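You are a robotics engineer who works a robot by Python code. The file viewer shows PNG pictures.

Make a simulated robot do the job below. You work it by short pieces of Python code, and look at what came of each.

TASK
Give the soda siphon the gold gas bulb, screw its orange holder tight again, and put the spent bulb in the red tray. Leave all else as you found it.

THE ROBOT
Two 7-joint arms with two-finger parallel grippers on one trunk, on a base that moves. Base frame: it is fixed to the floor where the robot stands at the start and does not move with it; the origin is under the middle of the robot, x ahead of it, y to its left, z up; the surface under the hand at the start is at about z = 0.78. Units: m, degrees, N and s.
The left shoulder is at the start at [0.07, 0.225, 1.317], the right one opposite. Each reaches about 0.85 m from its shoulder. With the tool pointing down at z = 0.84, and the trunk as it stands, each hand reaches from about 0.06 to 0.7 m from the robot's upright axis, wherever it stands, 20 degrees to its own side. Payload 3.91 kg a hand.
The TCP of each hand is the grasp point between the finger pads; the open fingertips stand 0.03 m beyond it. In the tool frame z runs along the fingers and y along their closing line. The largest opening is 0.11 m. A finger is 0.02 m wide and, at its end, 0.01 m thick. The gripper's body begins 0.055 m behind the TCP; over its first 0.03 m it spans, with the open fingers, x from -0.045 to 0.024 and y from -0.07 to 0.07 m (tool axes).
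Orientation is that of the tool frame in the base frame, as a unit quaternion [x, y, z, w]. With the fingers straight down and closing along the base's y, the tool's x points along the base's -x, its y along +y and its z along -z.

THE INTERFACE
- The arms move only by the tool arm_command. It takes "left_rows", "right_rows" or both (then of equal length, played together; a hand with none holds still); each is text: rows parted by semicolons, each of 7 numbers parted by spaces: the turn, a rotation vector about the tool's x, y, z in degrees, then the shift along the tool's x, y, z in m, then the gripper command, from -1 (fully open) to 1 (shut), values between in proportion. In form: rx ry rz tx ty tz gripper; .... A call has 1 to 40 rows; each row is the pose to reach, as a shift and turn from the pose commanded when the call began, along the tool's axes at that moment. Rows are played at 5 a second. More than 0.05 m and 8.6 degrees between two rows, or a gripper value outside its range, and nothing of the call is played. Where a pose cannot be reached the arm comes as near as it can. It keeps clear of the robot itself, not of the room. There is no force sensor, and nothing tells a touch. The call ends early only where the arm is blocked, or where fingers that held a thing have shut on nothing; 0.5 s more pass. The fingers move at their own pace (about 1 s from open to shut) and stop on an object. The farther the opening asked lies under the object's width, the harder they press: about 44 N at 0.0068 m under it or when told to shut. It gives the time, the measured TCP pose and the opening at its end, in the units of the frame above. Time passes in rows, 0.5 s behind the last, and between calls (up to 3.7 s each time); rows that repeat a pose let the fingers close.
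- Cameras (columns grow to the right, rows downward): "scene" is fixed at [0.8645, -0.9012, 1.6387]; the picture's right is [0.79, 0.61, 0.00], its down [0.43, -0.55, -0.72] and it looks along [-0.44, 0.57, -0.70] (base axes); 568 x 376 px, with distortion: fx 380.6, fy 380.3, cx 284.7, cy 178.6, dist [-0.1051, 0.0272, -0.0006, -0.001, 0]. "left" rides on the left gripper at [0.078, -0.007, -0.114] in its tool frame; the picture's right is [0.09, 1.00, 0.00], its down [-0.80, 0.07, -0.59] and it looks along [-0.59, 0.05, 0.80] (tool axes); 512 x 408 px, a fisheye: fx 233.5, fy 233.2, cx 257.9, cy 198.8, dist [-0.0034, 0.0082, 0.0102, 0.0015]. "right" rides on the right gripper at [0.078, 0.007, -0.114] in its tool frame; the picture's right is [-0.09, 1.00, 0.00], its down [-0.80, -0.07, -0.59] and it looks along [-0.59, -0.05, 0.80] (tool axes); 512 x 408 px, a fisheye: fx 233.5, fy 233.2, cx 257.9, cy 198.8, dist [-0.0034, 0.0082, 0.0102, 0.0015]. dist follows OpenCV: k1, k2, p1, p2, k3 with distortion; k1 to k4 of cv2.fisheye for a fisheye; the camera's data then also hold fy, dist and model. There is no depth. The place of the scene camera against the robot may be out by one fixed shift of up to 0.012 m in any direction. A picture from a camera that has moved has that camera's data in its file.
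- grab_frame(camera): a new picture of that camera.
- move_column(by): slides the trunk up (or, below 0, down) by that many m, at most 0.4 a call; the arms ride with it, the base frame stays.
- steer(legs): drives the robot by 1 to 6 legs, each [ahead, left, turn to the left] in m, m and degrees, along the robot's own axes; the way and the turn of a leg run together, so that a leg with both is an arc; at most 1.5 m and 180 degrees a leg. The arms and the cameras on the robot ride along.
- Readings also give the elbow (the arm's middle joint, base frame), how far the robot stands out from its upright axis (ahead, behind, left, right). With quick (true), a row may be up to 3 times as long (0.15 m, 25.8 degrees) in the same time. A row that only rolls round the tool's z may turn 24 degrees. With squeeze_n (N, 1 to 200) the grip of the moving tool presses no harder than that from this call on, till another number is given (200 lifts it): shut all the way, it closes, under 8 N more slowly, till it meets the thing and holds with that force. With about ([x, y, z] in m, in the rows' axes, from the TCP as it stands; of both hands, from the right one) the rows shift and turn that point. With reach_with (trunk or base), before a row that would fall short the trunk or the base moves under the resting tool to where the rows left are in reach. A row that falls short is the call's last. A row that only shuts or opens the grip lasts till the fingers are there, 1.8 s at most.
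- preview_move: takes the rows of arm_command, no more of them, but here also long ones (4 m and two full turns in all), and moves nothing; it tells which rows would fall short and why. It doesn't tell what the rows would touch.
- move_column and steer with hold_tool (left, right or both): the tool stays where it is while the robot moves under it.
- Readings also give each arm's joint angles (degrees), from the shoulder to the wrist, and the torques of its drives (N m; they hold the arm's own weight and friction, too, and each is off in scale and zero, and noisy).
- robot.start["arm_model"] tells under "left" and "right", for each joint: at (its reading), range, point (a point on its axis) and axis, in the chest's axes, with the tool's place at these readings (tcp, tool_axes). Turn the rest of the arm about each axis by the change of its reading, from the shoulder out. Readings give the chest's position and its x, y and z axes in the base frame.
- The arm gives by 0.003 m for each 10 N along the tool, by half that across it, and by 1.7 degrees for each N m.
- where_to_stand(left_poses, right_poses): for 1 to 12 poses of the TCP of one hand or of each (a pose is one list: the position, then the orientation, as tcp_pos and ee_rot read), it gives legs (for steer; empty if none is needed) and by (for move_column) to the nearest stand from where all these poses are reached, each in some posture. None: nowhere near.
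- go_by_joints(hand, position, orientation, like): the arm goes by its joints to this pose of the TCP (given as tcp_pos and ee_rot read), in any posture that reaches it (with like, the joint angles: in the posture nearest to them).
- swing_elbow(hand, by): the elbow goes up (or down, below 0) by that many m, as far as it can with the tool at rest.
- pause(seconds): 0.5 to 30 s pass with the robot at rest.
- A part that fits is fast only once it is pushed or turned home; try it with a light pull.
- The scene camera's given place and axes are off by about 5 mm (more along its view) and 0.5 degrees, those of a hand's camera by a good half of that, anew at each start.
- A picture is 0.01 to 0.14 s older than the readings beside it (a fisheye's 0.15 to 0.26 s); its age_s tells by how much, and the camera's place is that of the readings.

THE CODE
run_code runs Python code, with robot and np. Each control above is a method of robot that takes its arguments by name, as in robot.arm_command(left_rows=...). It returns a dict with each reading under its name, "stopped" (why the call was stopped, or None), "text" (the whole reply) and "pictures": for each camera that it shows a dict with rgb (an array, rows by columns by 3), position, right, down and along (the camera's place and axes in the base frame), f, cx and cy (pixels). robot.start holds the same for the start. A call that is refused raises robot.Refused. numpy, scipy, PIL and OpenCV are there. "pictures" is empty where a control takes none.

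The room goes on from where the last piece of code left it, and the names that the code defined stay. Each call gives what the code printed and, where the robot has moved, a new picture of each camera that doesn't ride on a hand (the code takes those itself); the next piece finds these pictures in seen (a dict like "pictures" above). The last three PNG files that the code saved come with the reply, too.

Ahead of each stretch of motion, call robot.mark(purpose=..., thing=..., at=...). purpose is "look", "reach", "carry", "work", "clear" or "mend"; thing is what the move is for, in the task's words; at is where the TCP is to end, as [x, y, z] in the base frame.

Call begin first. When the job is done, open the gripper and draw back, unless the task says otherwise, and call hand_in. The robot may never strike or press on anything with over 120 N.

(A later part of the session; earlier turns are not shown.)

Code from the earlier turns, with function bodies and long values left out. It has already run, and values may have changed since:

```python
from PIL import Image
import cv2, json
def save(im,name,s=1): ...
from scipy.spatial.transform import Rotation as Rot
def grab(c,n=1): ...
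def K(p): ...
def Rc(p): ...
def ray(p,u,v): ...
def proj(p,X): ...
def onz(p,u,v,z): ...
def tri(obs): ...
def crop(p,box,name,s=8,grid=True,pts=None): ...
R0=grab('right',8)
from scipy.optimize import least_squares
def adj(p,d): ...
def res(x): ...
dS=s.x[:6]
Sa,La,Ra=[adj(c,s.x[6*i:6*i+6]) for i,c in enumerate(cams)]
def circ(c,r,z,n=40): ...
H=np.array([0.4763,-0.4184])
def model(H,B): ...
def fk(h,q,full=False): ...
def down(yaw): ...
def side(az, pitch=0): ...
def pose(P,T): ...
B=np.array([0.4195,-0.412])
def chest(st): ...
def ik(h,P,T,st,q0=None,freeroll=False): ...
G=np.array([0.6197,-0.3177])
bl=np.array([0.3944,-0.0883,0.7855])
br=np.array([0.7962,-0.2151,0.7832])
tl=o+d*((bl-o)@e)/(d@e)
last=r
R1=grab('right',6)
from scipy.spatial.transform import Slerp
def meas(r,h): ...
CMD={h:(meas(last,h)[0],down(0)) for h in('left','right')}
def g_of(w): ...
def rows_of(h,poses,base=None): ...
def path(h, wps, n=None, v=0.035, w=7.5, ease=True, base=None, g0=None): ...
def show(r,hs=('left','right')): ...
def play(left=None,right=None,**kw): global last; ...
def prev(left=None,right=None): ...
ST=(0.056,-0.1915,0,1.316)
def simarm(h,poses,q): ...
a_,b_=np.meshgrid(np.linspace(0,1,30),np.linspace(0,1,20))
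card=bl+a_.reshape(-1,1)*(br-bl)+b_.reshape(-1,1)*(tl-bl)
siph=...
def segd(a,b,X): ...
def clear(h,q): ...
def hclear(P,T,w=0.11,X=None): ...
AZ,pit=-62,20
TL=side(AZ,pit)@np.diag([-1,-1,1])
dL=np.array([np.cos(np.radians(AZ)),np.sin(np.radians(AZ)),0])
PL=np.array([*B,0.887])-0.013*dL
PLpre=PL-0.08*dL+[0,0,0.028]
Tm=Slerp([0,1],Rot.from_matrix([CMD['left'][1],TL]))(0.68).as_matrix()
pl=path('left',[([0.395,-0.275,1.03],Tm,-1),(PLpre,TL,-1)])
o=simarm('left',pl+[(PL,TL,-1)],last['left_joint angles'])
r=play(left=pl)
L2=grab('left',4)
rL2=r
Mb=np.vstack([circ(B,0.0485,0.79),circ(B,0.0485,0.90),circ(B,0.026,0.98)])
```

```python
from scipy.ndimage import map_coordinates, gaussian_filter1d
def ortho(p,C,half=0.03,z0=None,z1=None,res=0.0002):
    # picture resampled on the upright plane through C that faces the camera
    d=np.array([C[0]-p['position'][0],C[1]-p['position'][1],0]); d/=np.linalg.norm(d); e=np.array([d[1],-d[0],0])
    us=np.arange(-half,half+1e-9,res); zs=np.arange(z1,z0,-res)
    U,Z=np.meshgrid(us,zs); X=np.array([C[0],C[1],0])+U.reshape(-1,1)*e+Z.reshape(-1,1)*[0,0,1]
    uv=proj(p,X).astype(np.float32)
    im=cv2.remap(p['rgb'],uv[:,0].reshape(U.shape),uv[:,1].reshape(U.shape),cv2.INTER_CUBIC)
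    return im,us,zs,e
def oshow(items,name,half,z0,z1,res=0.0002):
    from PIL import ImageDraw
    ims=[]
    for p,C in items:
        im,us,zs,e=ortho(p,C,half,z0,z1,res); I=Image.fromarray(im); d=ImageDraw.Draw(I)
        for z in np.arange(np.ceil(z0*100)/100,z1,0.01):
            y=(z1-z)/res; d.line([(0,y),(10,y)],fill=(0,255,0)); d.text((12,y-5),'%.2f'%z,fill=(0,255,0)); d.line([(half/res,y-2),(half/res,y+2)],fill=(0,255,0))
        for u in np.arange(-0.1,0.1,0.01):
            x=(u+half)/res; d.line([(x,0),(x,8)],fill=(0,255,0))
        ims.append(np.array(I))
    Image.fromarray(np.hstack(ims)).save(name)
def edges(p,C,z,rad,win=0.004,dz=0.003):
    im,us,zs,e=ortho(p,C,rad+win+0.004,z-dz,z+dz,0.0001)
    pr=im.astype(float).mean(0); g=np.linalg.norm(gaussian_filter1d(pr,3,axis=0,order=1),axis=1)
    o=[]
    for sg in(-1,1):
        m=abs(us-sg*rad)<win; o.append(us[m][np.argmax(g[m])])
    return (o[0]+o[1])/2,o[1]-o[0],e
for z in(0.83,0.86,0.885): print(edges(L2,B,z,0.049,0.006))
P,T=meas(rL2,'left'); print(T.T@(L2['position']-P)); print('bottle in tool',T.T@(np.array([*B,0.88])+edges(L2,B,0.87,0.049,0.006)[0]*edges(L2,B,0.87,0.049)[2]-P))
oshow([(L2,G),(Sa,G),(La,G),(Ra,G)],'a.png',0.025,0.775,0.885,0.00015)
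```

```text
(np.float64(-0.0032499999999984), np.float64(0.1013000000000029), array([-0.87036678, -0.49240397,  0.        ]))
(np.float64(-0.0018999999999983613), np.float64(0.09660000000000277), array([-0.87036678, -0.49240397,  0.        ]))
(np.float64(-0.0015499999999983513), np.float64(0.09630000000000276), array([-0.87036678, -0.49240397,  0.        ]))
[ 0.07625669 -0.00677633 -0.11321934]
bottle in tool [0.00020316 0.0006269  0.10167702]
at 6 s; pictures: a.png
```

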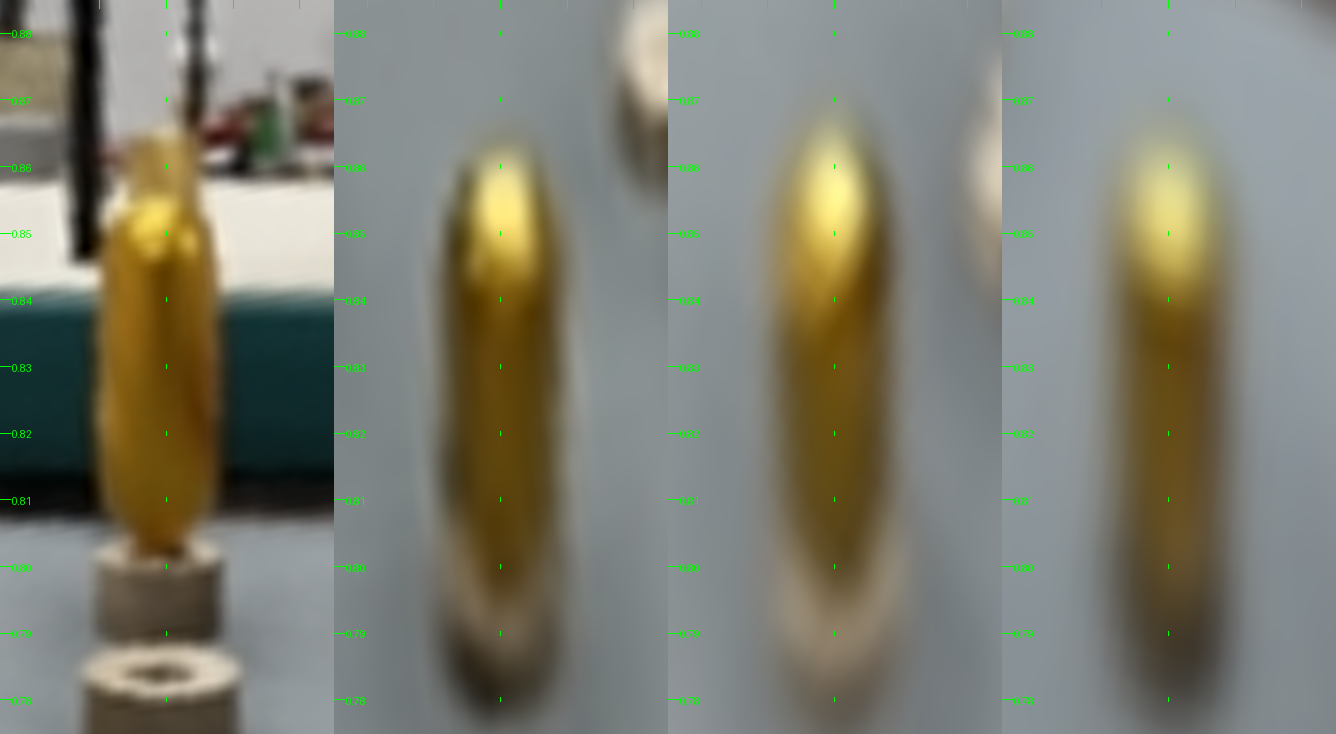

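```python
PL=PL+0.0005*TL[:,1]
robot.mark(purpose='reach',thing='soda siphon',at=PL.tolist())
pl=path('left',[(PL,TL,-1)],n=5)+[(PL,TL,1)]
r=play(left=pl)
S2=grab('scene',6);R2=grab('right',6);L3=grab('left',2)
oshow([(Sa,H),(adj(S2,dS),H),(R1,H),(R2,H)],'a.png',0.03,0.98,1.11,0.0002)
save(L3['rgb'],'l.png',1.5)
```

```text
t 9.0 stopped None chest [0.0607, -0.1931, 1.3164]
  left [ 0.413  -0.3981  0.8863] err mm [-0.8  2.2 -0.7] deg [ 0.27 -0.06  0.37] open 0.0923 
    q [48.7, 10.9, -118.2, 88.4, 30.2, -21.8, 54.1] tau [8.66, -4.15, 7.29, 6.44, 1.38, 0.74, -0.05] elbow [0.3438, 0.0757, 1.1129]
at 9 s; pictures: scene, a.png, l.png
```

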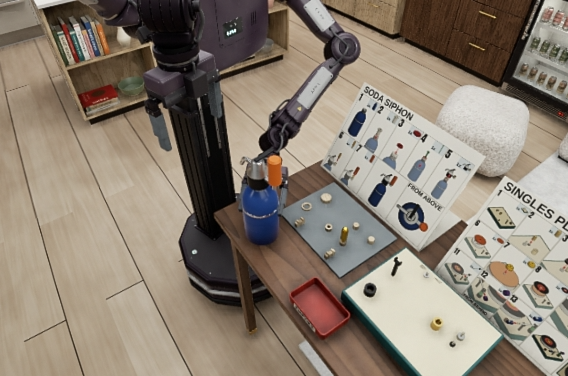

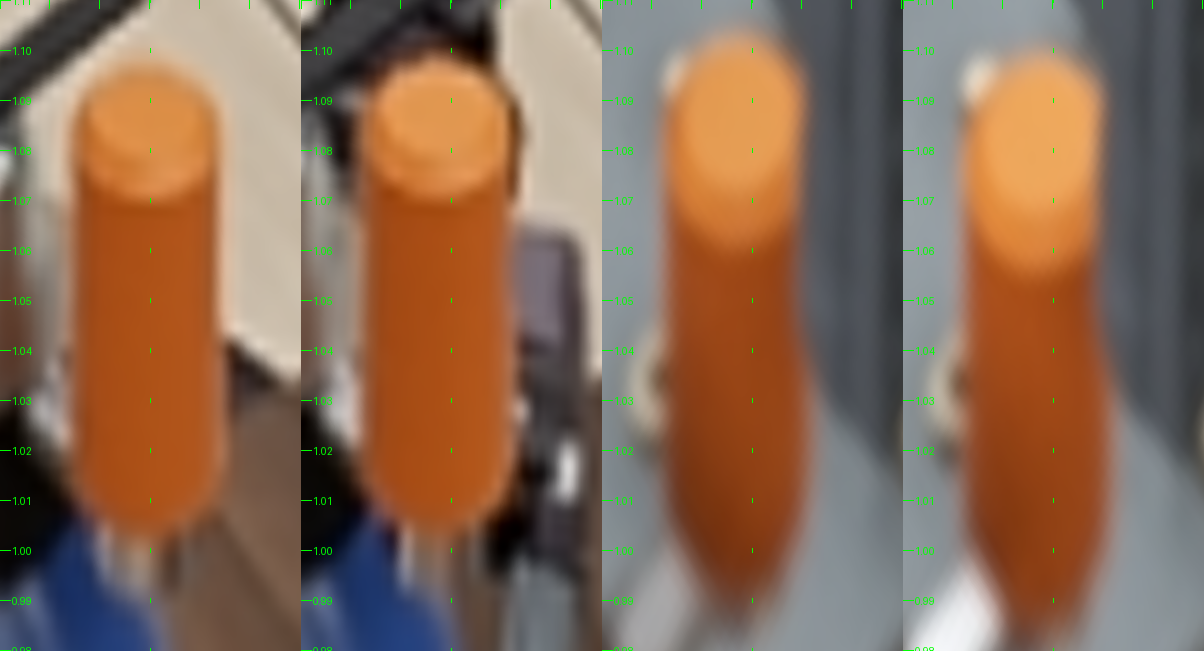

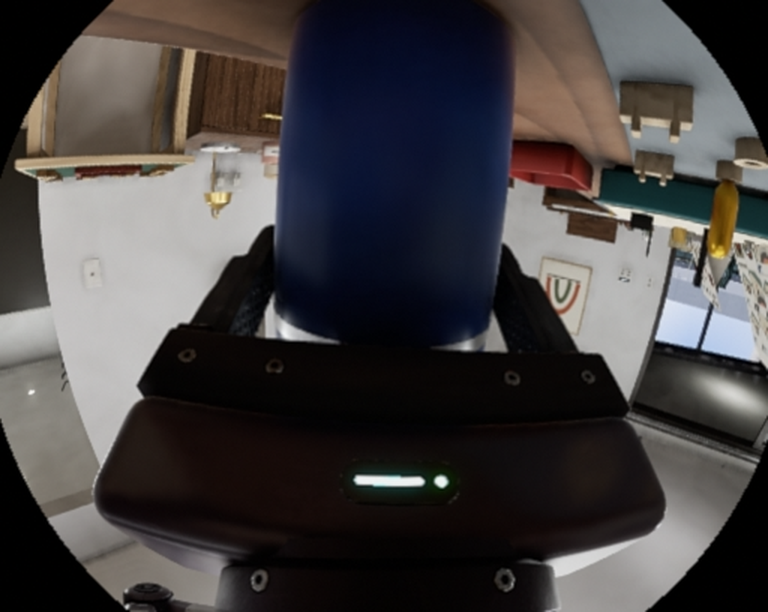

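```python
S2a=adj(S2,dS)
for z in(0.80,0.83): print(z,edges(Sa,B,z,0.048,0.006)[:2],edges(S2a,B,z,0.048,0.006)[:2])
def omask(im):
    f=im.astype(float); return (f[...,0]-f[...,2])/(f.sum(-1)+30)
for z in(1.03,1.05,1.07): print(z,edges(Sa,H,z,0.015,0.006)[:2],edges(S2a,H,z,0.015,0.006)[:2])
H1=H+np.array([-0.002,-0.0012])
for yaw in(-20,-35,-45):
    qR,e_,m,pts=ik('right',[*H1,1.16],down(yaw),ST,np.array([139,46,-129,119,-74,28,150.])); print(yaw,qR.round(),e_,pts[3].round(2))
qf=ik('right',[*H1,1.16],down(0),ST,np.array([139,46,-129,119,-74,28,150.]),True)[0]
def yaw_of(T): return np.degrees(np.arctan2(-T[1,0],-T[0,0]))
for z,qq in((1.16,qf),(1.075,ik('right',[*H1,1.075],down(0),ST,qf,True)[0])):
    qq=qq.copy(); qq[6]=160; print(z,qq.round(),yaw_of(fk('right',qq)[1]))
qf[6]=160
q0=np.array(last['right_joint angles'])
for a in np.linspace(0,1,11): print('   ',clear('right',q0+(qf-q0)*a))
```

```text
0.8 (np.float64(-0.0005499999999983504), np.float64(0.08670000000000248)) (np.float64(-0.0033499999999984306), np.float64(0.09570000000000274))
0.83 (np.float64(0.0015500000000017097), np.float64(0.09150000000000262)) (np.float64(-0.003499999999998435), np.float64(0.09600000000000275))
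1.03 (np.float64(-1.491862189340054e-16), np.float64(0.030799999999999814)) (np.float64(-0.0014000000000001407), np.float64(0.0327999999999998))
1.05 (np.float64(-0.0007500000000001429), np.float64(0.02849999999999983)) (np.float64(0.0019999999999998387), np.float64(0.03799999999999977))
1.07 (np.float64(-0.0009500000000001434), np.float64(0.029099999999999824)) (np.float64(-0.001350000000000141), np.float64(0.02949999999999982))
-20 [ 131.   51. -119.  118.  -82.   24.  172.] 0.008514782817498814 [ 0.28 -0.64  1.45]
-35 [ 131.   52. -121.  110.  -84.   27.  172.] 46.357460841098 [ 0.28 -0.64  1.44]
-45 [ 132.   51. -125.  105.  -84.   31.  172.] 78.13660906785223 [ 0.28 -0.64  1.44]
1.16 [ 140.   47. -129.  119.  -75.   28.  160.] -6.321604158060619
1.075 [ 123.   50. -126.  118.  -72.   14.  160.] -6.036326436572406
    ([np.float64(0.552), np.float64(0.158)], [0.404, -0.563, 1.25], [0.11, -0.64, 1.52], [0.37, -0.52, 1.49])
    ([np.float64(0.563), np.float64(0.161)], [0.396, -0.582, 1.234], [0.08, -0.67, 1.48], [0.35, -0.58, 1.48])
    ([np.float64(0.551), np.float64(0.146)], [0.397, -0.579, 1.21], [0.07, -0.69, 1.43], [0.34, -0.61, 1.45])
    ([np.float64(0.521), np.float64(0.118)], [0.407, -0.555, 1.186], [0.08, -0.71, 1.38], [0.35, -0.63, 1.42])
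    ([np.float64(0.48), np.float64(0.09)], [0.422, -0.515, 1.169], [0.11, -0.72, 1.34], [0.37, -0.62, 1.39])
    ([np.float64(0.436), np.float64(0.074)], [0.436, -0.469, 1.159], [0.15, -0.72, 1.32], [0.4, -0.59, 1.38])
    ([np.float64(0.395), np.float64(0.036)], [0.445, -0.425, 1.155], [0.19, -0.71, 1.32], [0.42, -0.55, 1.38])
    ([np.float64(0.362), np.float64(0.018)], [0.449, -0.392, 1.151], [0.23, -0.7, 1.34], [0.44, -0.5, 1.38])
    ([np.float64(0.343), np.float64(0.012)], [0.453, -0.377, 1.148], [0.26, -0.68, 1.37], [0.44, -0.46, 1.39])
    ([np.float64(0.343), np.float64(0.018)], [0.461, -0.386, 1.149], [0.28, -0.66, 1.42], [0.45, -0.42, 1.4])
    ([np.float64(0.369), np.float64(0.055)], [0.474, -0.419, 1.16], [0.27, -0.63, 1.47], [0.44, -0.4, 1.42])
at 9 s; pictures: none, as the robot has not moved
```

```python
Y0=-8
Pt=np.array([*H1,1.195])
qf=ik('right',Pt,down(0),ST,qf,True)[0]; qf[6]=160; qf[6]+=yaw_of(fk('right',qf)[1])-Y0
print(qf.round(1),min(clear('right',q0+(qf-q0)*a)[0][1] for a in np.linspace(0,1,30)))
robot.mark(purpose='reach',thing='orange holder',at=[*H1,1.075])
r=robot.go_by_joints(hand='right',position=Pt.tolist(),orientation=Rot.from_matrix(down(Y0)).as_quat().tolist(),like=qf.tolist()); last=r
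CMD['right']=(Pt,down(Y0)); show(r)
R3=grab('right',6); S3=grab('scene',6); rR3=r
crop(R3,(0,0,512,408),'r.png',2,pts=proj(R3,np.vstack([circ(H1,0.015,1.083),circ(H1,0.015,1.018)])))
```

```text
[ 145.7   45.2 -131.   117.3  -76.    33.7  160.4] 0.03
t 14.8 stopped None chest [0.06, -0.1923, 1.3155]
  left [ 0.412  -0.3976  0.8868] err mm [-1.8  2.7 -0.2] deg [ 0.27 -0.06  0.37] open 0.0923 
    q [48.7, 10.9, -118.3, 88.4, 30.2, -21.9, 54.1] tau [10.48, -3.38, 8.96, 5.52, 1.68, 0.77, 0.09] elbow [0.3438, 0.0757, 1.1129]
  right [ 0.4737 -0.4194  1.1954] err mm [-0.6  0.2  0.4] deg [ 0.11 -0.12 -0.14] open 0.11 
    q [146.6, 46.3, -130.6, 118.4, -76.9, 33.5, 160.6] tau [10.85, -4.45, 5.39, -3.65, 0.04, 0.13, -0.02] elbow [0.2564, -0.6215, 1.4903]
at 15 s; pictures: scene, r.png
```

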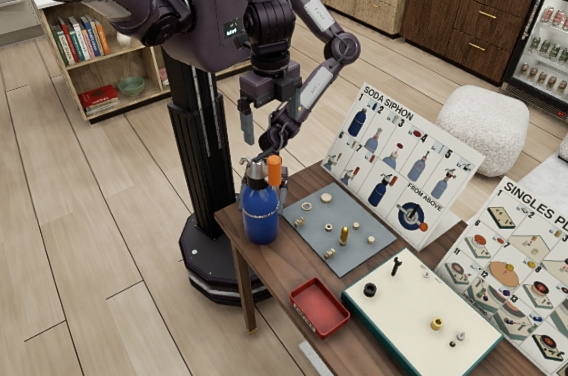

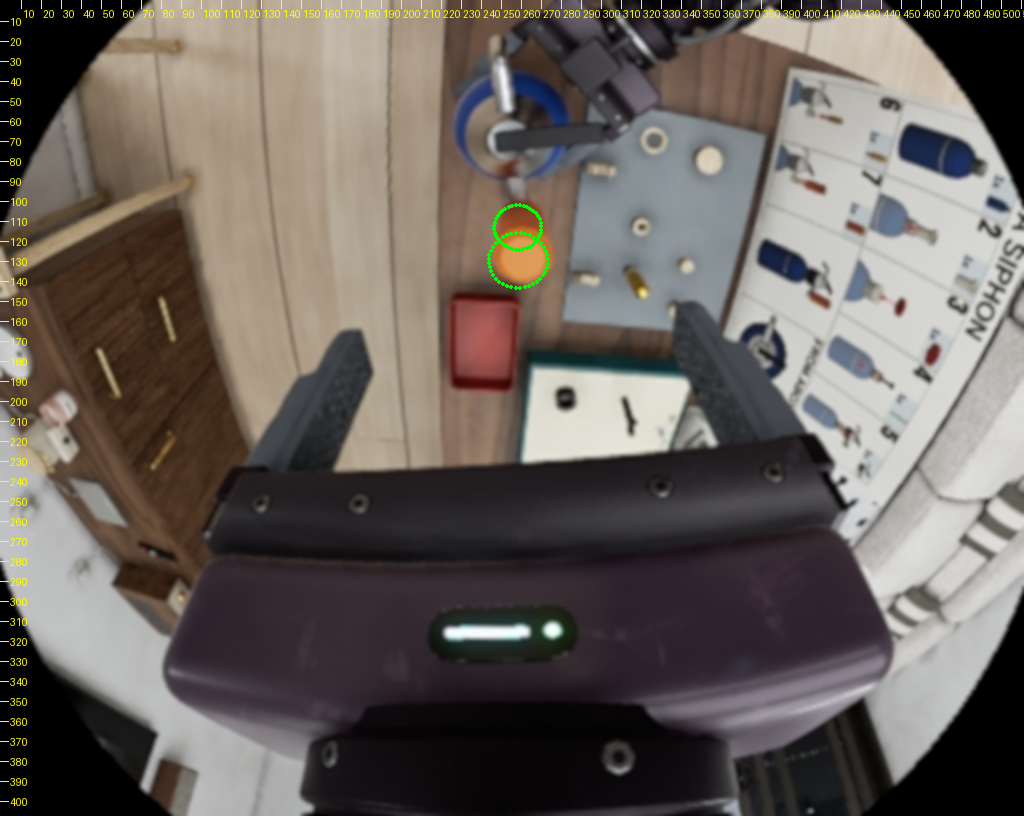

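```python
def toolcam(p,r,h='right'):
    P,T=meas(r,h); return T.T@(p['position']-P),Rc(p)@T
print(toolcam(R3,rR3))
tc=[toolcam(R0,robot.start),toolcam(R3,rR3)]
CP=np.array([0.0797,0.0062,-0.1147]); CR=Rot.from_matrix([t[1] for t in tc]).mean().as_matrix()
def at(p,P=np.zeros(3),T=np.eye(3),cp=None,cr=None):
    cp=CP if cp is None else cp; cr=CR if cr is None else cr
    q=dict(p); q['position']=np.array(P)+T@cp; q['right'],q['down'],q['along']=cr@T.T; return q
fp=np.array([[x,y,z] for x in(-.01,.01) for y in(-.055,.055) for z in np.arange(-0.03,0.031,0.01)]+[[.01,y,0.03] for y in(-.065,.065)])
Rt=at(R3)
crop(Rt,(120,150,200,240),'a.png',10,pts=proj(Rt,fp)); crop(at(R0),(325,140,405,230),'b.png',10,pts=proj(Rt,fp))
S3a=adj(S3,dS); P,T=CMD['right']
crop(S3a,(230,80,310,195),'c.png',9,pts=proj(S3a,np.vstack([fp@T.T+P,circ(H1,.015,1.083)])))
```

```text
(array([ 0.0793235 ,  0.00614496, -0.11493425]), array([[-8.80716817e-02,  9.96101001e-01,  7.90553790e-04],
       [-8.03037673e-01, -7.05286167e-02, -5.91765722e-01],
       [-5.89472972e-01, -5.26719454e-02,  8.06082466e-01]]))
at 15 s; pictures: a.png, b.png, c.png
```

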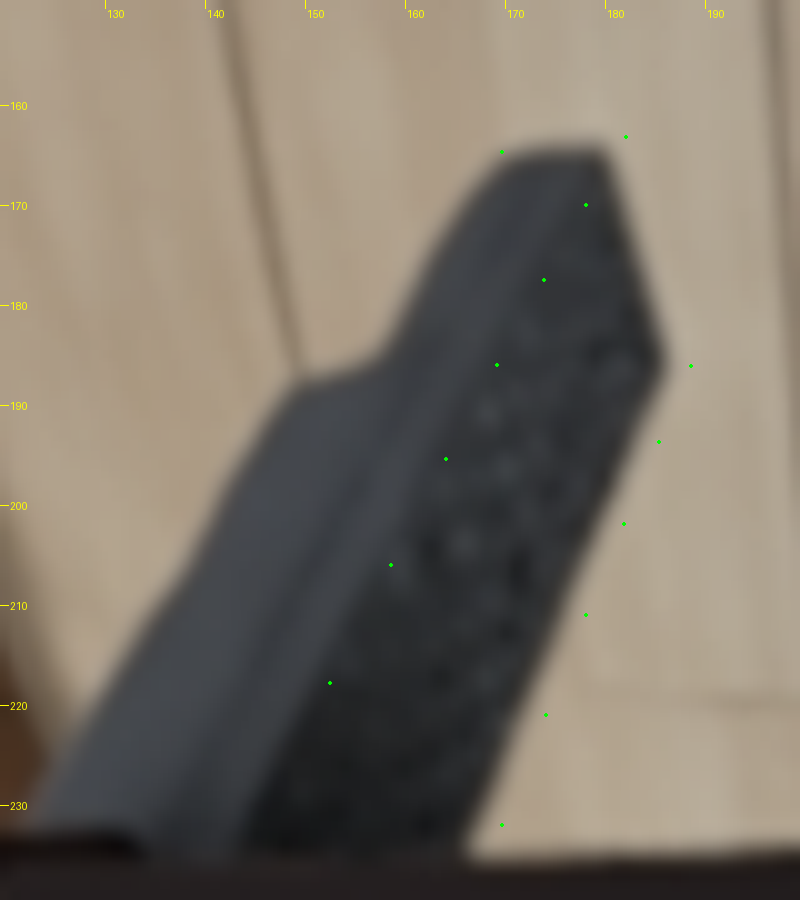

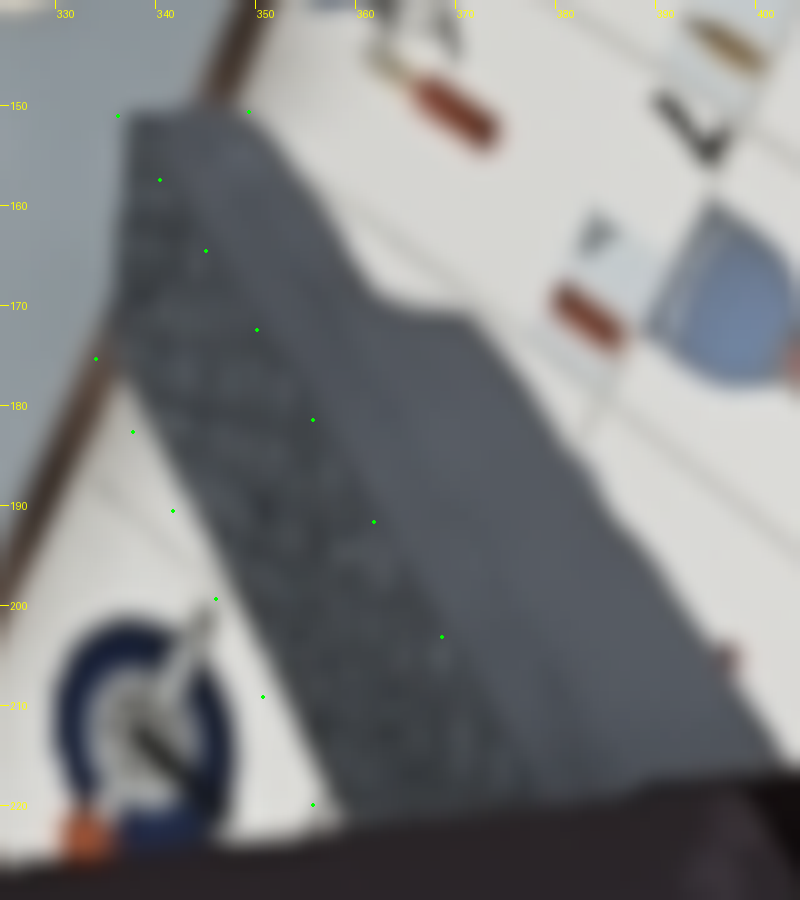

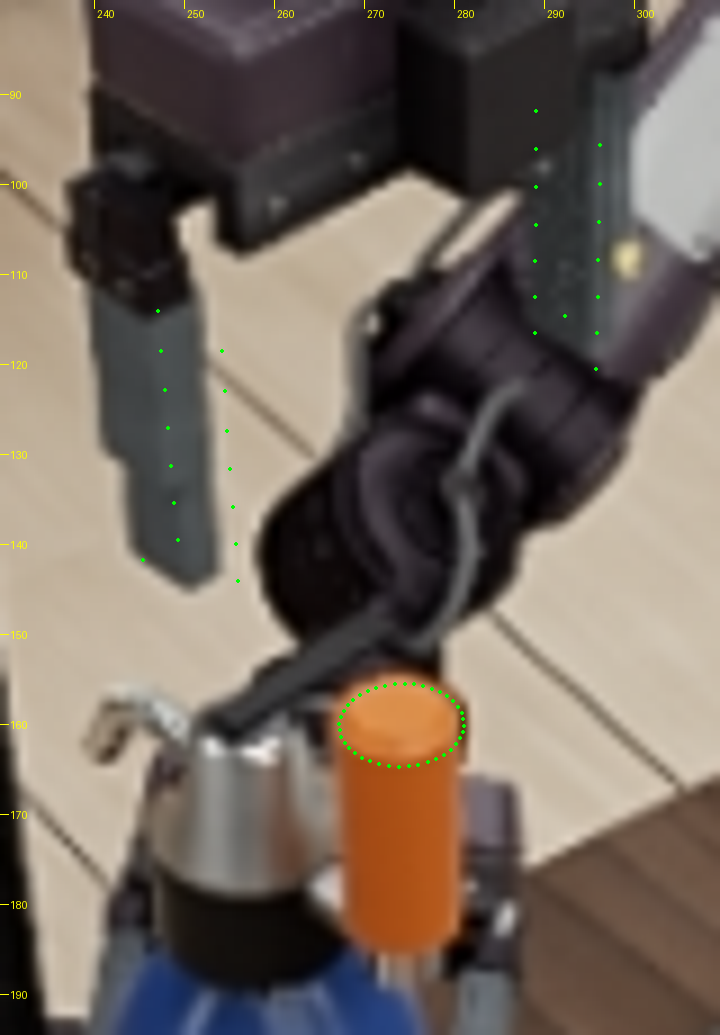

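```python
print(tri([(S3a,273.3,158.6),(R3,260.3,130.3)]))
H2=np.array([0.4735,-0.4190]); ZG=1.075
robot.mark(purpose='reach',thing='orange holder',at=[*H2,ZG])
pr=path('right',[([*H2,1.125],down(Y0),g_of(0.05)),([*H2,ZG],down(Y0),g_of(0.05))],n=6)
pr=[(P,T,g_of(0.05)) for P,T,g in pr]
r=play(right=pr)
R4=grab('right',6); S4=adj(grab('scene',6),dS); rR4=r
P,T=CMD['right']; R4a=at(R4,P,T)
Mh=np.vstack([circ(H2,0.015,1.083),circ(H2,0.015,1.018),circ(H2,0.011,1.088)])
fp=np.array([[x,y,z] for x in(-.01,.01) for y in(-.026,.026) for z in np.arange(-0.03,0.031,0.01)])@T.T+P
crop(R4a,(190,90,330,250),'r.png',7,pts=proj(R4a,np.vstack([Mh,fp])))
crop(S4,(235,120,315,205),'c.png',10,pts=proj(S4,np.vstack([Mh,fp])))
```

```text
(array([ 0.47298104, -0.41869678,  1.08612371]), [array([ 0.6, -0.1]), array([-1.1, -0.6])])
t 16.3 stopped None chest [0.0606, -0.1914, 1.3165]
  right [ 0.4727 -0.4177  1.0763] err mm [-0.8  1.3  1.3] deg [-0.11  0.12 -0.02] open 0.0501 
    q [126.4, 49.7, -129.1, 120.2, -70.3, 14.4, 163.3] tau [12.03, -3.01, 5.49, -1.79, 0.05, 0.09, -0.1] elbow [0.3008, -0.6306, 1.4302]
at 16 s; pictures: scene, r.png, c.png
```

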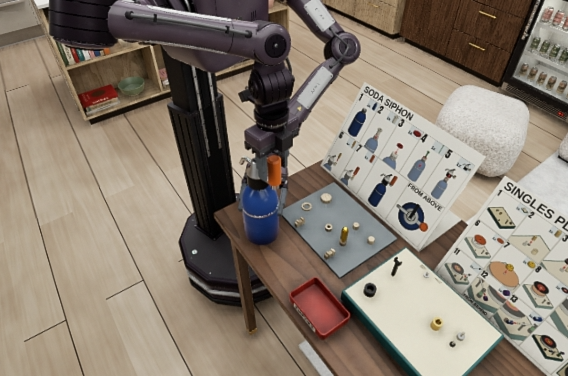

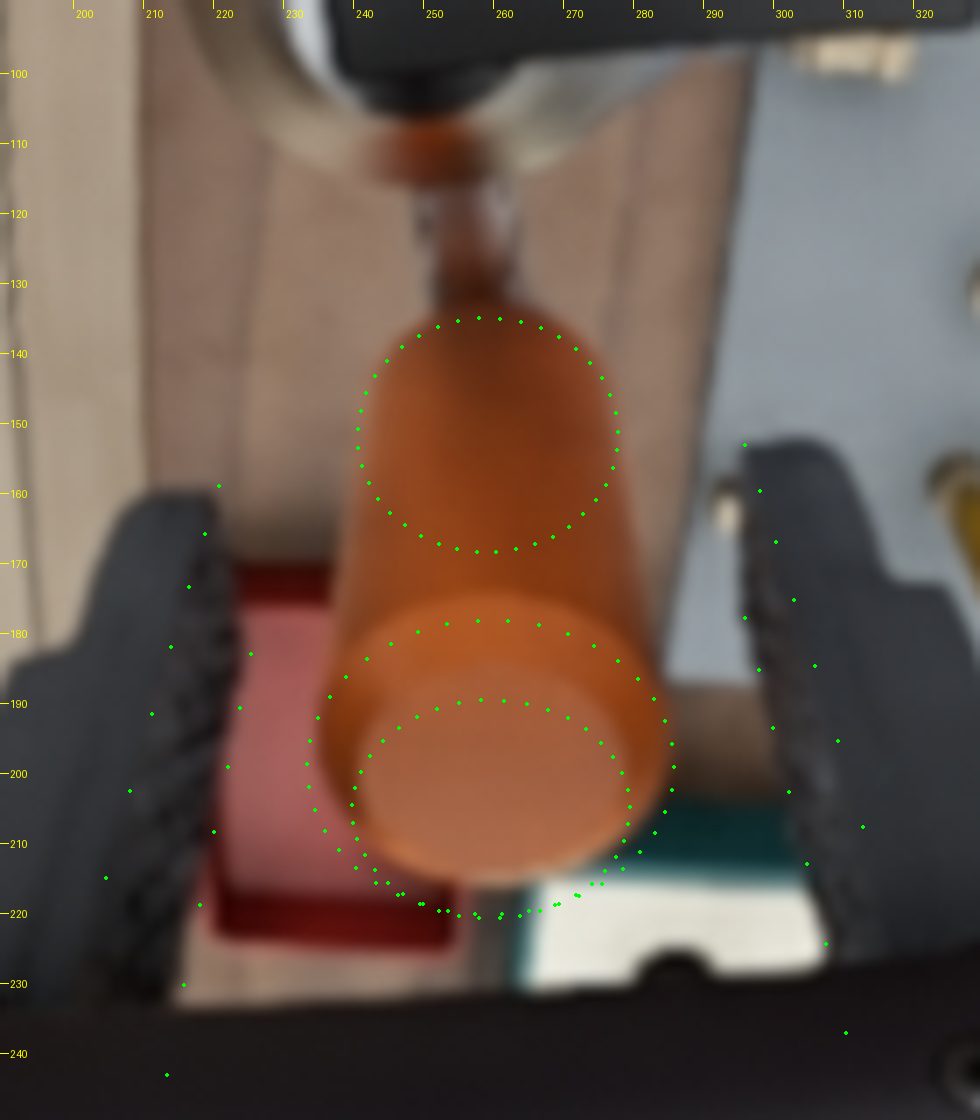

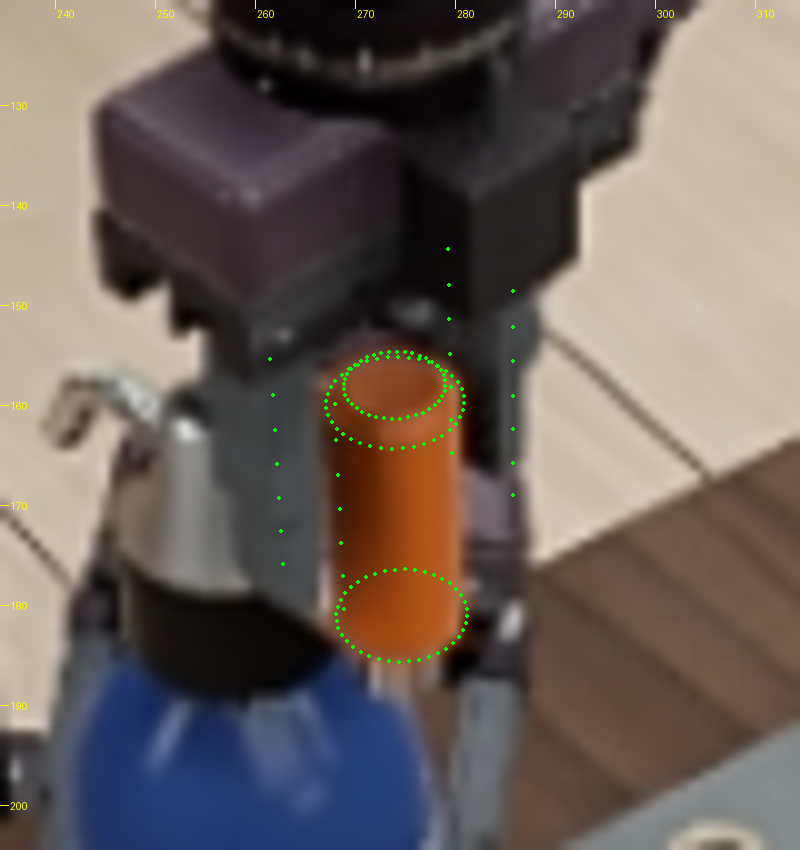

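```python
def topview(p,C,z,half=0.025,res=0.0001):
    us=np.arange(-half,half+1e-9,res); U,V=np.meshgrid(us,-us)
    X=np.c_[C[0]+U.ravel(),C[1]+V.ravel(),np.full(U.size,z)]; uv=proj(p,X).astype(np.float32)
    return cv2.remap(p['rgb'],uv[:,0].reshape(U.shape),uv[:,1].reshape(U.shape),cv2.INTER_CUBIC)
def samp(p,X):
    uv=proj(p,X); return np.stack([map_coordinates(p['rgb'][...,c].astype(float),[uv[:,1],uv[:,0]],order=3) for c in range(3)],-1)
def fitcirc(p,C,z,r,win=0.002,angs=None,it=3):
    C=np.array(C[:2],float); a=np.radians(np.arange(0,360,10) if angs is None else angs); D=np.c_[np.cos(a),np.sin(a)]
    for k in range(it):
        rs=np.arange(r-win,r+win,0.00005)
        X=(C+rs[None,:,None]*D[:,None,:]).reshape(-1,2); I=samp(p,np.c_[X,np.full(len(X),z)]).reshape(len(a),len(rs),3)
        g=np.linalg.norm(gaussian_filter1d(I,4,axis=1,order=1,mode='nearest'),axis=2); re=rs[g.argmax(1)]
        E=C+re[:,None]*D
        f=least_squares(lambda x:(np.linalg.norm(E-x[:2],axis=1)-x[2])*1000,np.r_[C,r],loss='cauchy',f_scale=0.2); C=f.x[:2]; r=f.x[2]
    return C,r,np.median(abs(f.fun))
R3a=at(R3,Pt,down(Y0))
OB={}
for n,p,uv in[('R3',R3a,(260.3,130.3)),('R4',R4a,(259.7,200.8)),('R2',R2,(366,157)),('S3',S3a,(273.3,158.6)),('S4',S4,(273.3,158.6))]:
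    C,r_,e_=fitcirc(p,onz(p,*uv,1.086),1.086,0.0108); OB[n]=(p,*proj(p,[*C,1.086])[0]); print(n,C.round(4),round(r_,4),round(e_,2),np.round(OB[n][1:],2))
print('cmd',tri([OB['R3'],OB['R4']])); print('read',tri([(R3,*OB['R3'][1:]),(R4,*OB['R4'][1:])]))
print('R2',tri([OB['R2'],OB['R3'],OB['R4']])); print('S',tri([OB['S4'],OB['R4']]))
Image.fromarray(np.hstack([topview(OB[n][0],H2,1.086,0.02) for n in('R3','R4','R2')])).save('a.png')
oshow([(S4,H2)],'b.png',0.05,0.99,1.13,0.00014)
```

```text
R3 [ 0.4742 -0.4173] 0.0124 0.36 [261.19 130.13]
R4 [ 0.4719 -0.4183] 0.011 0.2 [260.14 201.35]
R2 [ 0.4738 -0.4175] 0.0116 0.2 [365.6  158.67]
S3 [ 0.4712 -0.4174] 0.0113 0.34 [273.6  157.86]
S4 [ 0.4713 -0.4173] 0.0108 0.44 [273.67 157.85]
cmd (array([ 0.47582084, -0.41841629,  1.08096474]), [array([-0.7, -0. ]), array([1.3, 0. ])])
read (array([ 0.47423688, -0.41817339,  1.08429729]), [array([-1.2, -0. ]), array([2.2, 0. ])])
R2 (array([ 0.47369947, -0.41773982,  1.08539009]), [array([-0.3, -0.2]), array([-0.5, -0.6]), array([1.7, 1.6])])
S (array([ 0.47166932, -0.41808686,  1.0865785 ]), [array([-0.1,  0.1]), array([0.4, 0.2])])
at 16 s; pictures: a.png, b.png
```

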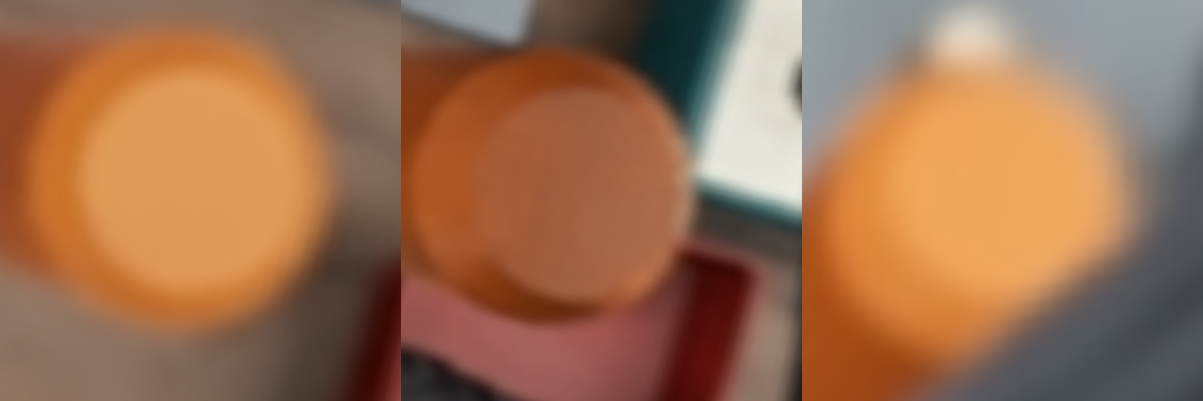

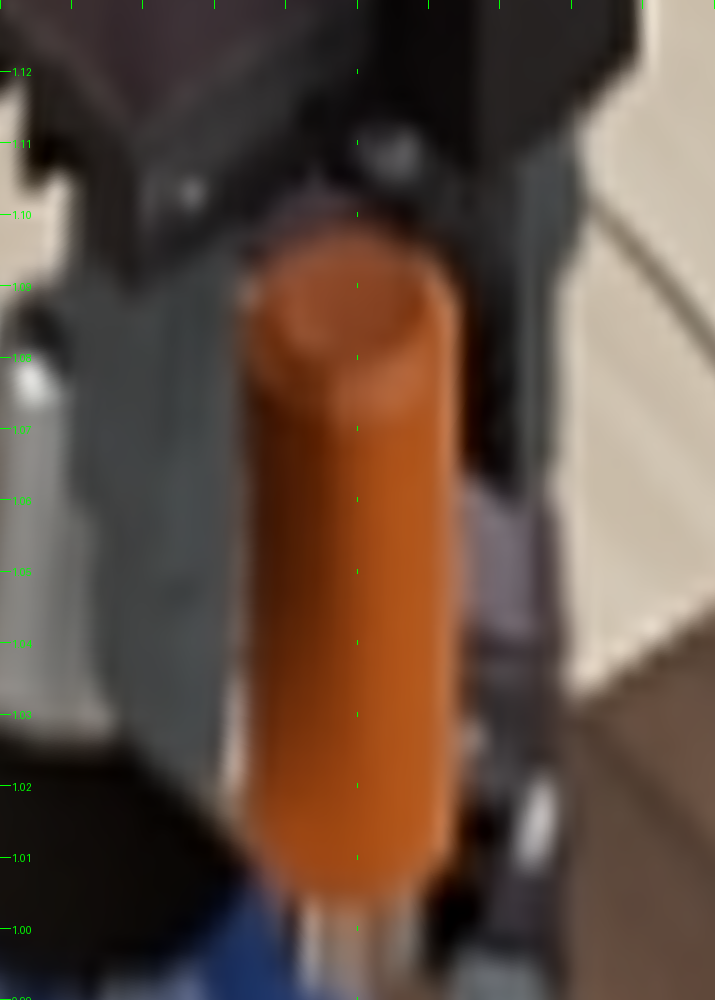

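```python
H3=np.array([0.4760,-0.4184]); ZG=1.073
robot.mark(purpose='reach',thing='orange holder',at=[*H3,ZG])
r=play(right=[([*H3,ZG],down(Y0),g_of(0.04)),([*H3,ZG],down(Y0),1)])
LOG={}
def snap(n,k=6):
    R=grab('right',k); S=adj(grab('scene',k),dS); P,T=CMD['right']
    LOG[n]=dict(R=R,Ra=at(R,P,T),S=S,r=last,P=P.copy(),T=T.copy()); return LOG[n]
a=snap('grip')
oshow([(S4,H2),(a['S'],H2)],'b.png',0.06,0.97,1.13,0.0002)
crop(a['R'],(190,90,330,250),'r.png',6)
```

```text
t 17.1 stopped None chest [0.0605, -0.191, 1.3164]
  right [ 0.4744 -0.418   1.0726] err mm [-1.6  0.4 -0.4] deg [-0.21  0.24  0.09] open 0.0289 
    q [125.8, 49.2, -129.1, 119.4, -70.0, 14.5, 163.0] tau [12.39, -3.69, 5.79, -1.35, -0.07, 0.09, -0.01] elbow [0.3028, -0.6308, 1.4294]
at 17 s; pictures: scene, b.png, r.png
```

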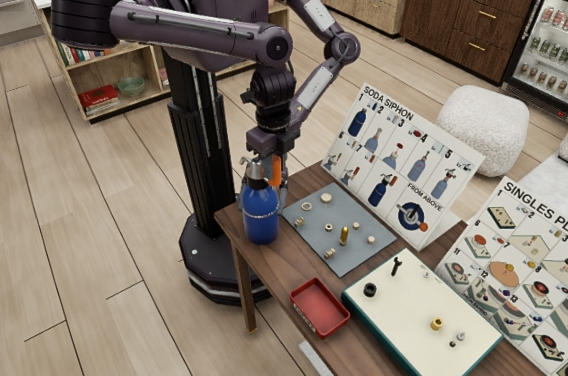

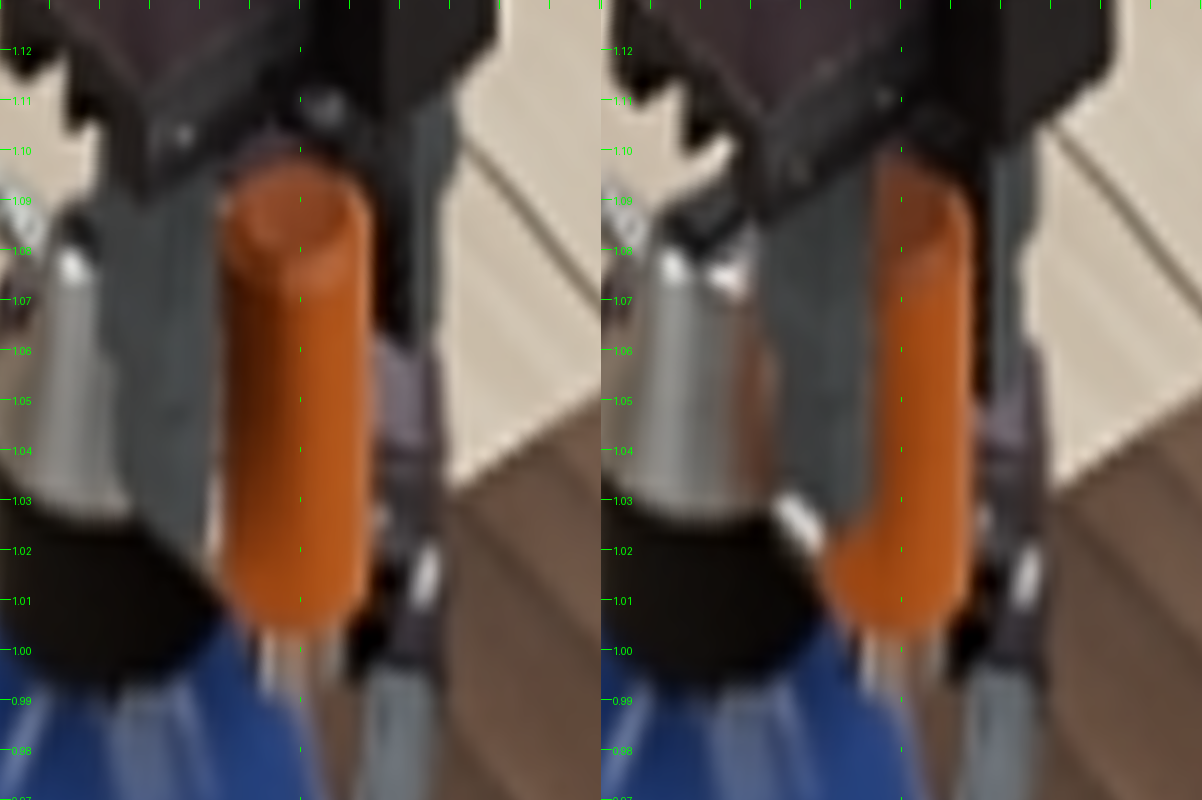

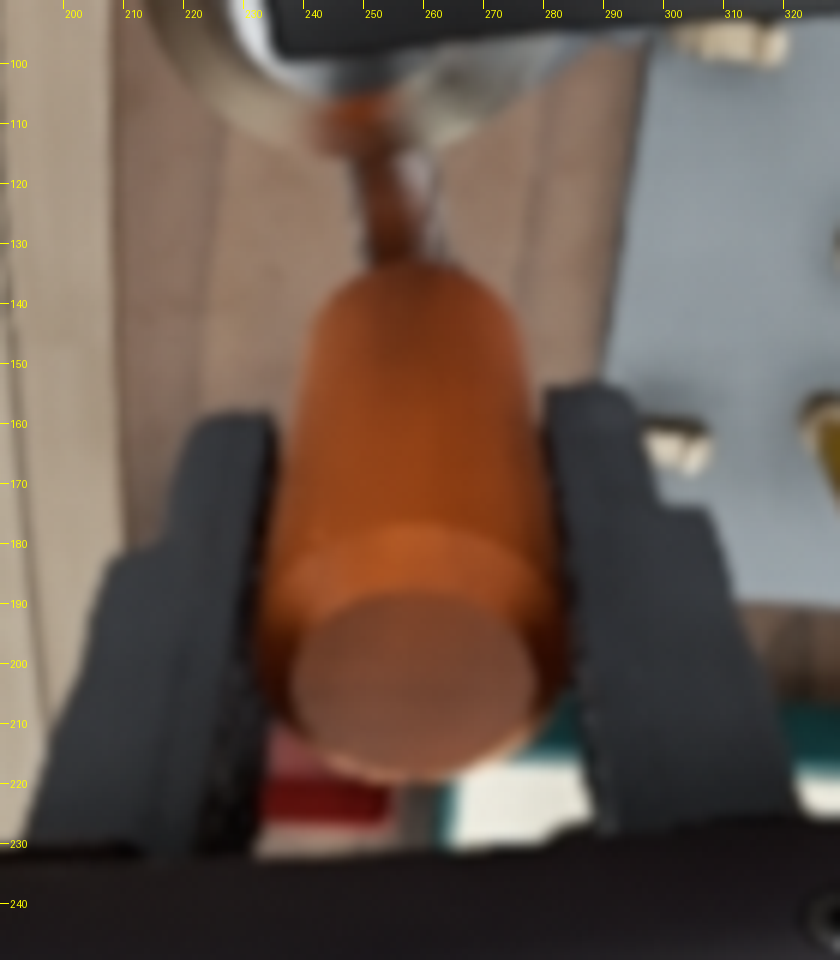

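```python
def turn(y0,y1,P0_,P1,g,step=22,ease=True):
    n=int(np.ceil(abs(y1-y0)/step))+(1 if ease else 0); wt=np.ones(n)
    if ease and n>2: wt[0]=wt[-1]=0.5
    ss=np.cumsum(wt)/wt.sum(); P0_=np.array(P0_,float);P1=np.array(P1,float)
    return [(P0_+(P1-P0_)*x,down(y0+(y1-y0)*x),g) for x in ss]
robot.mark(purpose='work',thing='orange holder',at=[*H3,ZG+0.001])
r=play(right=turn(Y0,172,[*H3,ZG],[*H3,ZG+0.001],1,step=18)); show(r,['left'])
a=snap('u180')
def cmp(names):
    oshow([(LOG[n]['S'],H2) for n in names],'b.png',0.045,0.97,1.13,0.0002)
    ims=[np.array(Image.fromarray(LOG[n]['R']['rgb']).crop((205,100,310,240)).resize((525,700),Image.BICUBIC)) for n in names]
    Image.fromarray(np.hstack(ims)).save('r.png')
cmp(['grip','u180'])
```

```text
t 19.8 stopped None chest [0.0595, -0.1915, 1.3159]
  right [ 0.4748 -0.4171  1.0742] err mm [-1.2  1.3  0.2] deg [0.12 0.11 0.43] open 0.0287 
    q [126.9, 49.2, -130.0, 119.8, -69.3, 14.8, -17.3] tau [12.21, -2.94, 4.97, -2.48, -0.02, -0.57, -0.13] elbow [0.2995, -0.6353, 1.4298]
t 19.8 stopped None chest [0.0595, -0.1915, 1.3159]
  left [ 0.4123 -0.3977  0.8869] err mm [-1.5  2.6 -0.1] deg [0.18 0.29 0.31] open 0.0923 
    q [48.7, 10.9, -118.1, 88.5, 30.0, -22.0, 54.3] tau [9.26, -3.6, 7.5, 5.93, 1.1, 0.67, -0.08] elbow [0.3461, 0.0725, 1.1129]
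at 20 s; pictures: scene, b.png, r.png
```

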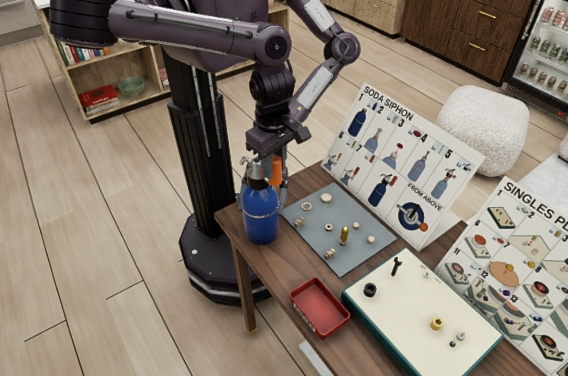

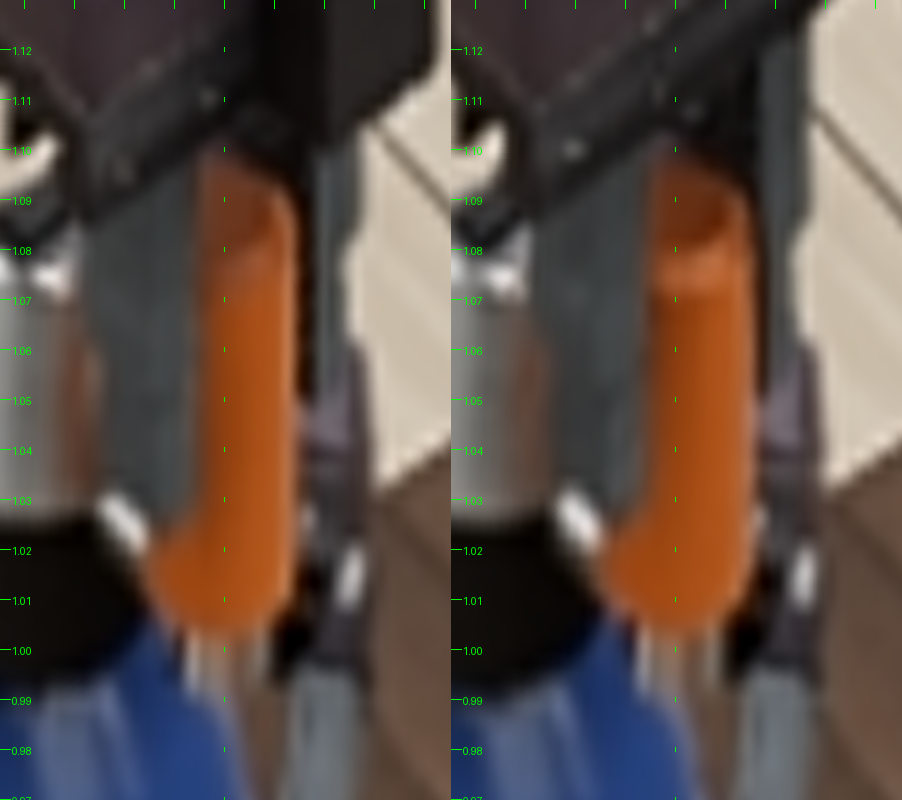

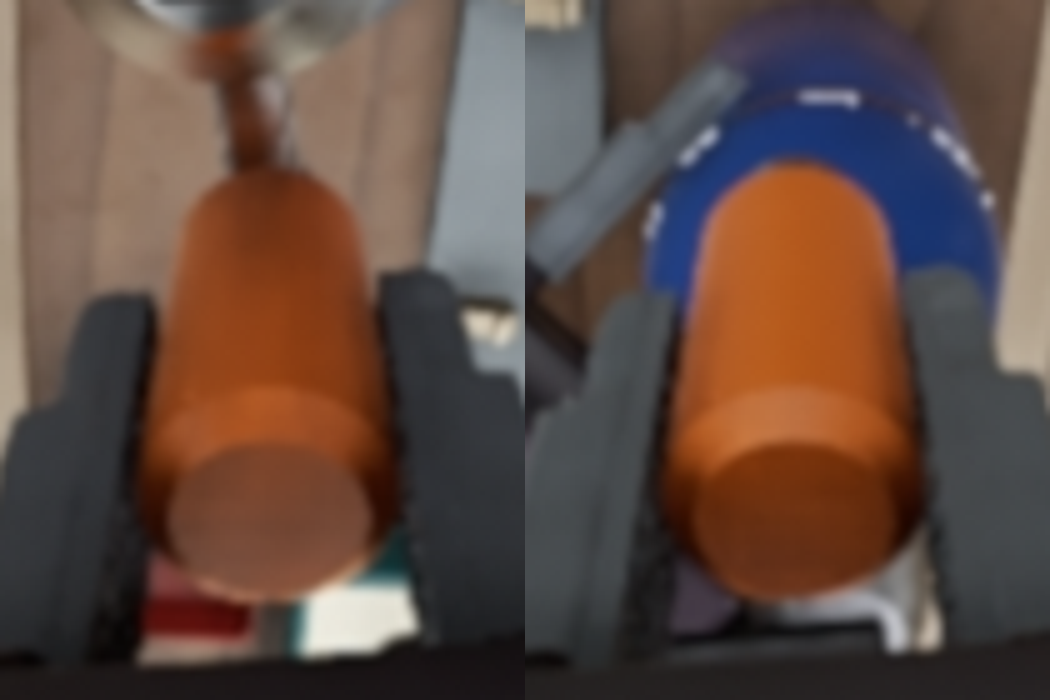

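```python
robot.mark(purpose='work',thing='orange holder',at=[*H3,ZG+0.004])
r=play(right=turn(172,318,[*H3,ZG+0.001],[*H3,ZG+0.004],1,step=22)); show(r,['left'])
a=snap('u326'); cmp(['grip','u180','u326'])
def hbottom(S):
    im,us,zs,e=ortho(S,H2,0.006,0.99,1.03,0.0001); f=im.astype(float).mean(1); c=f[:,0]-f[:,2]
    g=gaussian_filter1d(c,8,order=1,mode='nearest'); return round(float(zs[np.argmin(g)]),4)
def shift(S_a,S_b,box):
    f=lambda S:cv2.cvtColor(S['rgb'],cv2.COLOR_RGB2GRAY).astype(float)
    A,Bm=f(S_a),f(S_b); V,U=np.mgrid[box[1]:box[3],box[0]:box[2]]
    r=least_squares(lambda x:(map_coordinates(Bm,[V+x[1],U+x[0]],order=3)*x[2]+x[3]-A[V,U]).ravel(),[0.05,0.05,1,0],diff_step=None,loss='soft_l1',f_scale=5)
    return (r.x[:2]*2.3).round(2)
for n in ['grip','u180','u326']: print(n,hbottom(LOG[n]['S']),'collar shift mm',shift(LOG['grip']['S'],LOG[n]['S'],(244,175,264,200)),'band',shift(LOG['grip']['S'],LOG[n]['S'],(240,205,276,222)))
```

```text
t 21.7 stopped None chest [0.0592, -0.1921, 1.3168]
  right [ 0.475  -0.4172  1.0761] err mm [-1.   1.2 -0.9] deg [-0.11  0.04  0.16] open 0.0287 
    q [127.9, 48.4, -131.2, 119.9, -68.6, 15.4, -162.7] tau [13.69, -3.39, 6.66, -2.43, 0.06, -0.01, -0.11] elbow [0.3046, -0.6313, 1.4351]
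t 21.7 stopped None chest [0.0592, -0.1921, 1.3168]
  left [ 0.4121 -0.3976  0.8868] err mm [-1.7  2.7 -0.2] deg [ 0.17 -0.11  0.48] open 0.0923 
    q [48.6, 10.9, -118.4, 88.4, 30.4, -21.8, 54.0] tau [9.51, -3.6, 8.33, 5.59, 1.86, 0.72, 0.0] elbow [0.3437, 0.0749, 1.1125]
grip 1.002 collar shift mm [0. 0.] band [0. 0.]
u180 1.0047 collar shift mm [0.29 0.21] band [0.21 0.15]
u326 1.0049 collar shift mm [-0.04  0.29] band [ 0.03 -0.04]
at 22 s; pictures: scene, b.png, r.png
```

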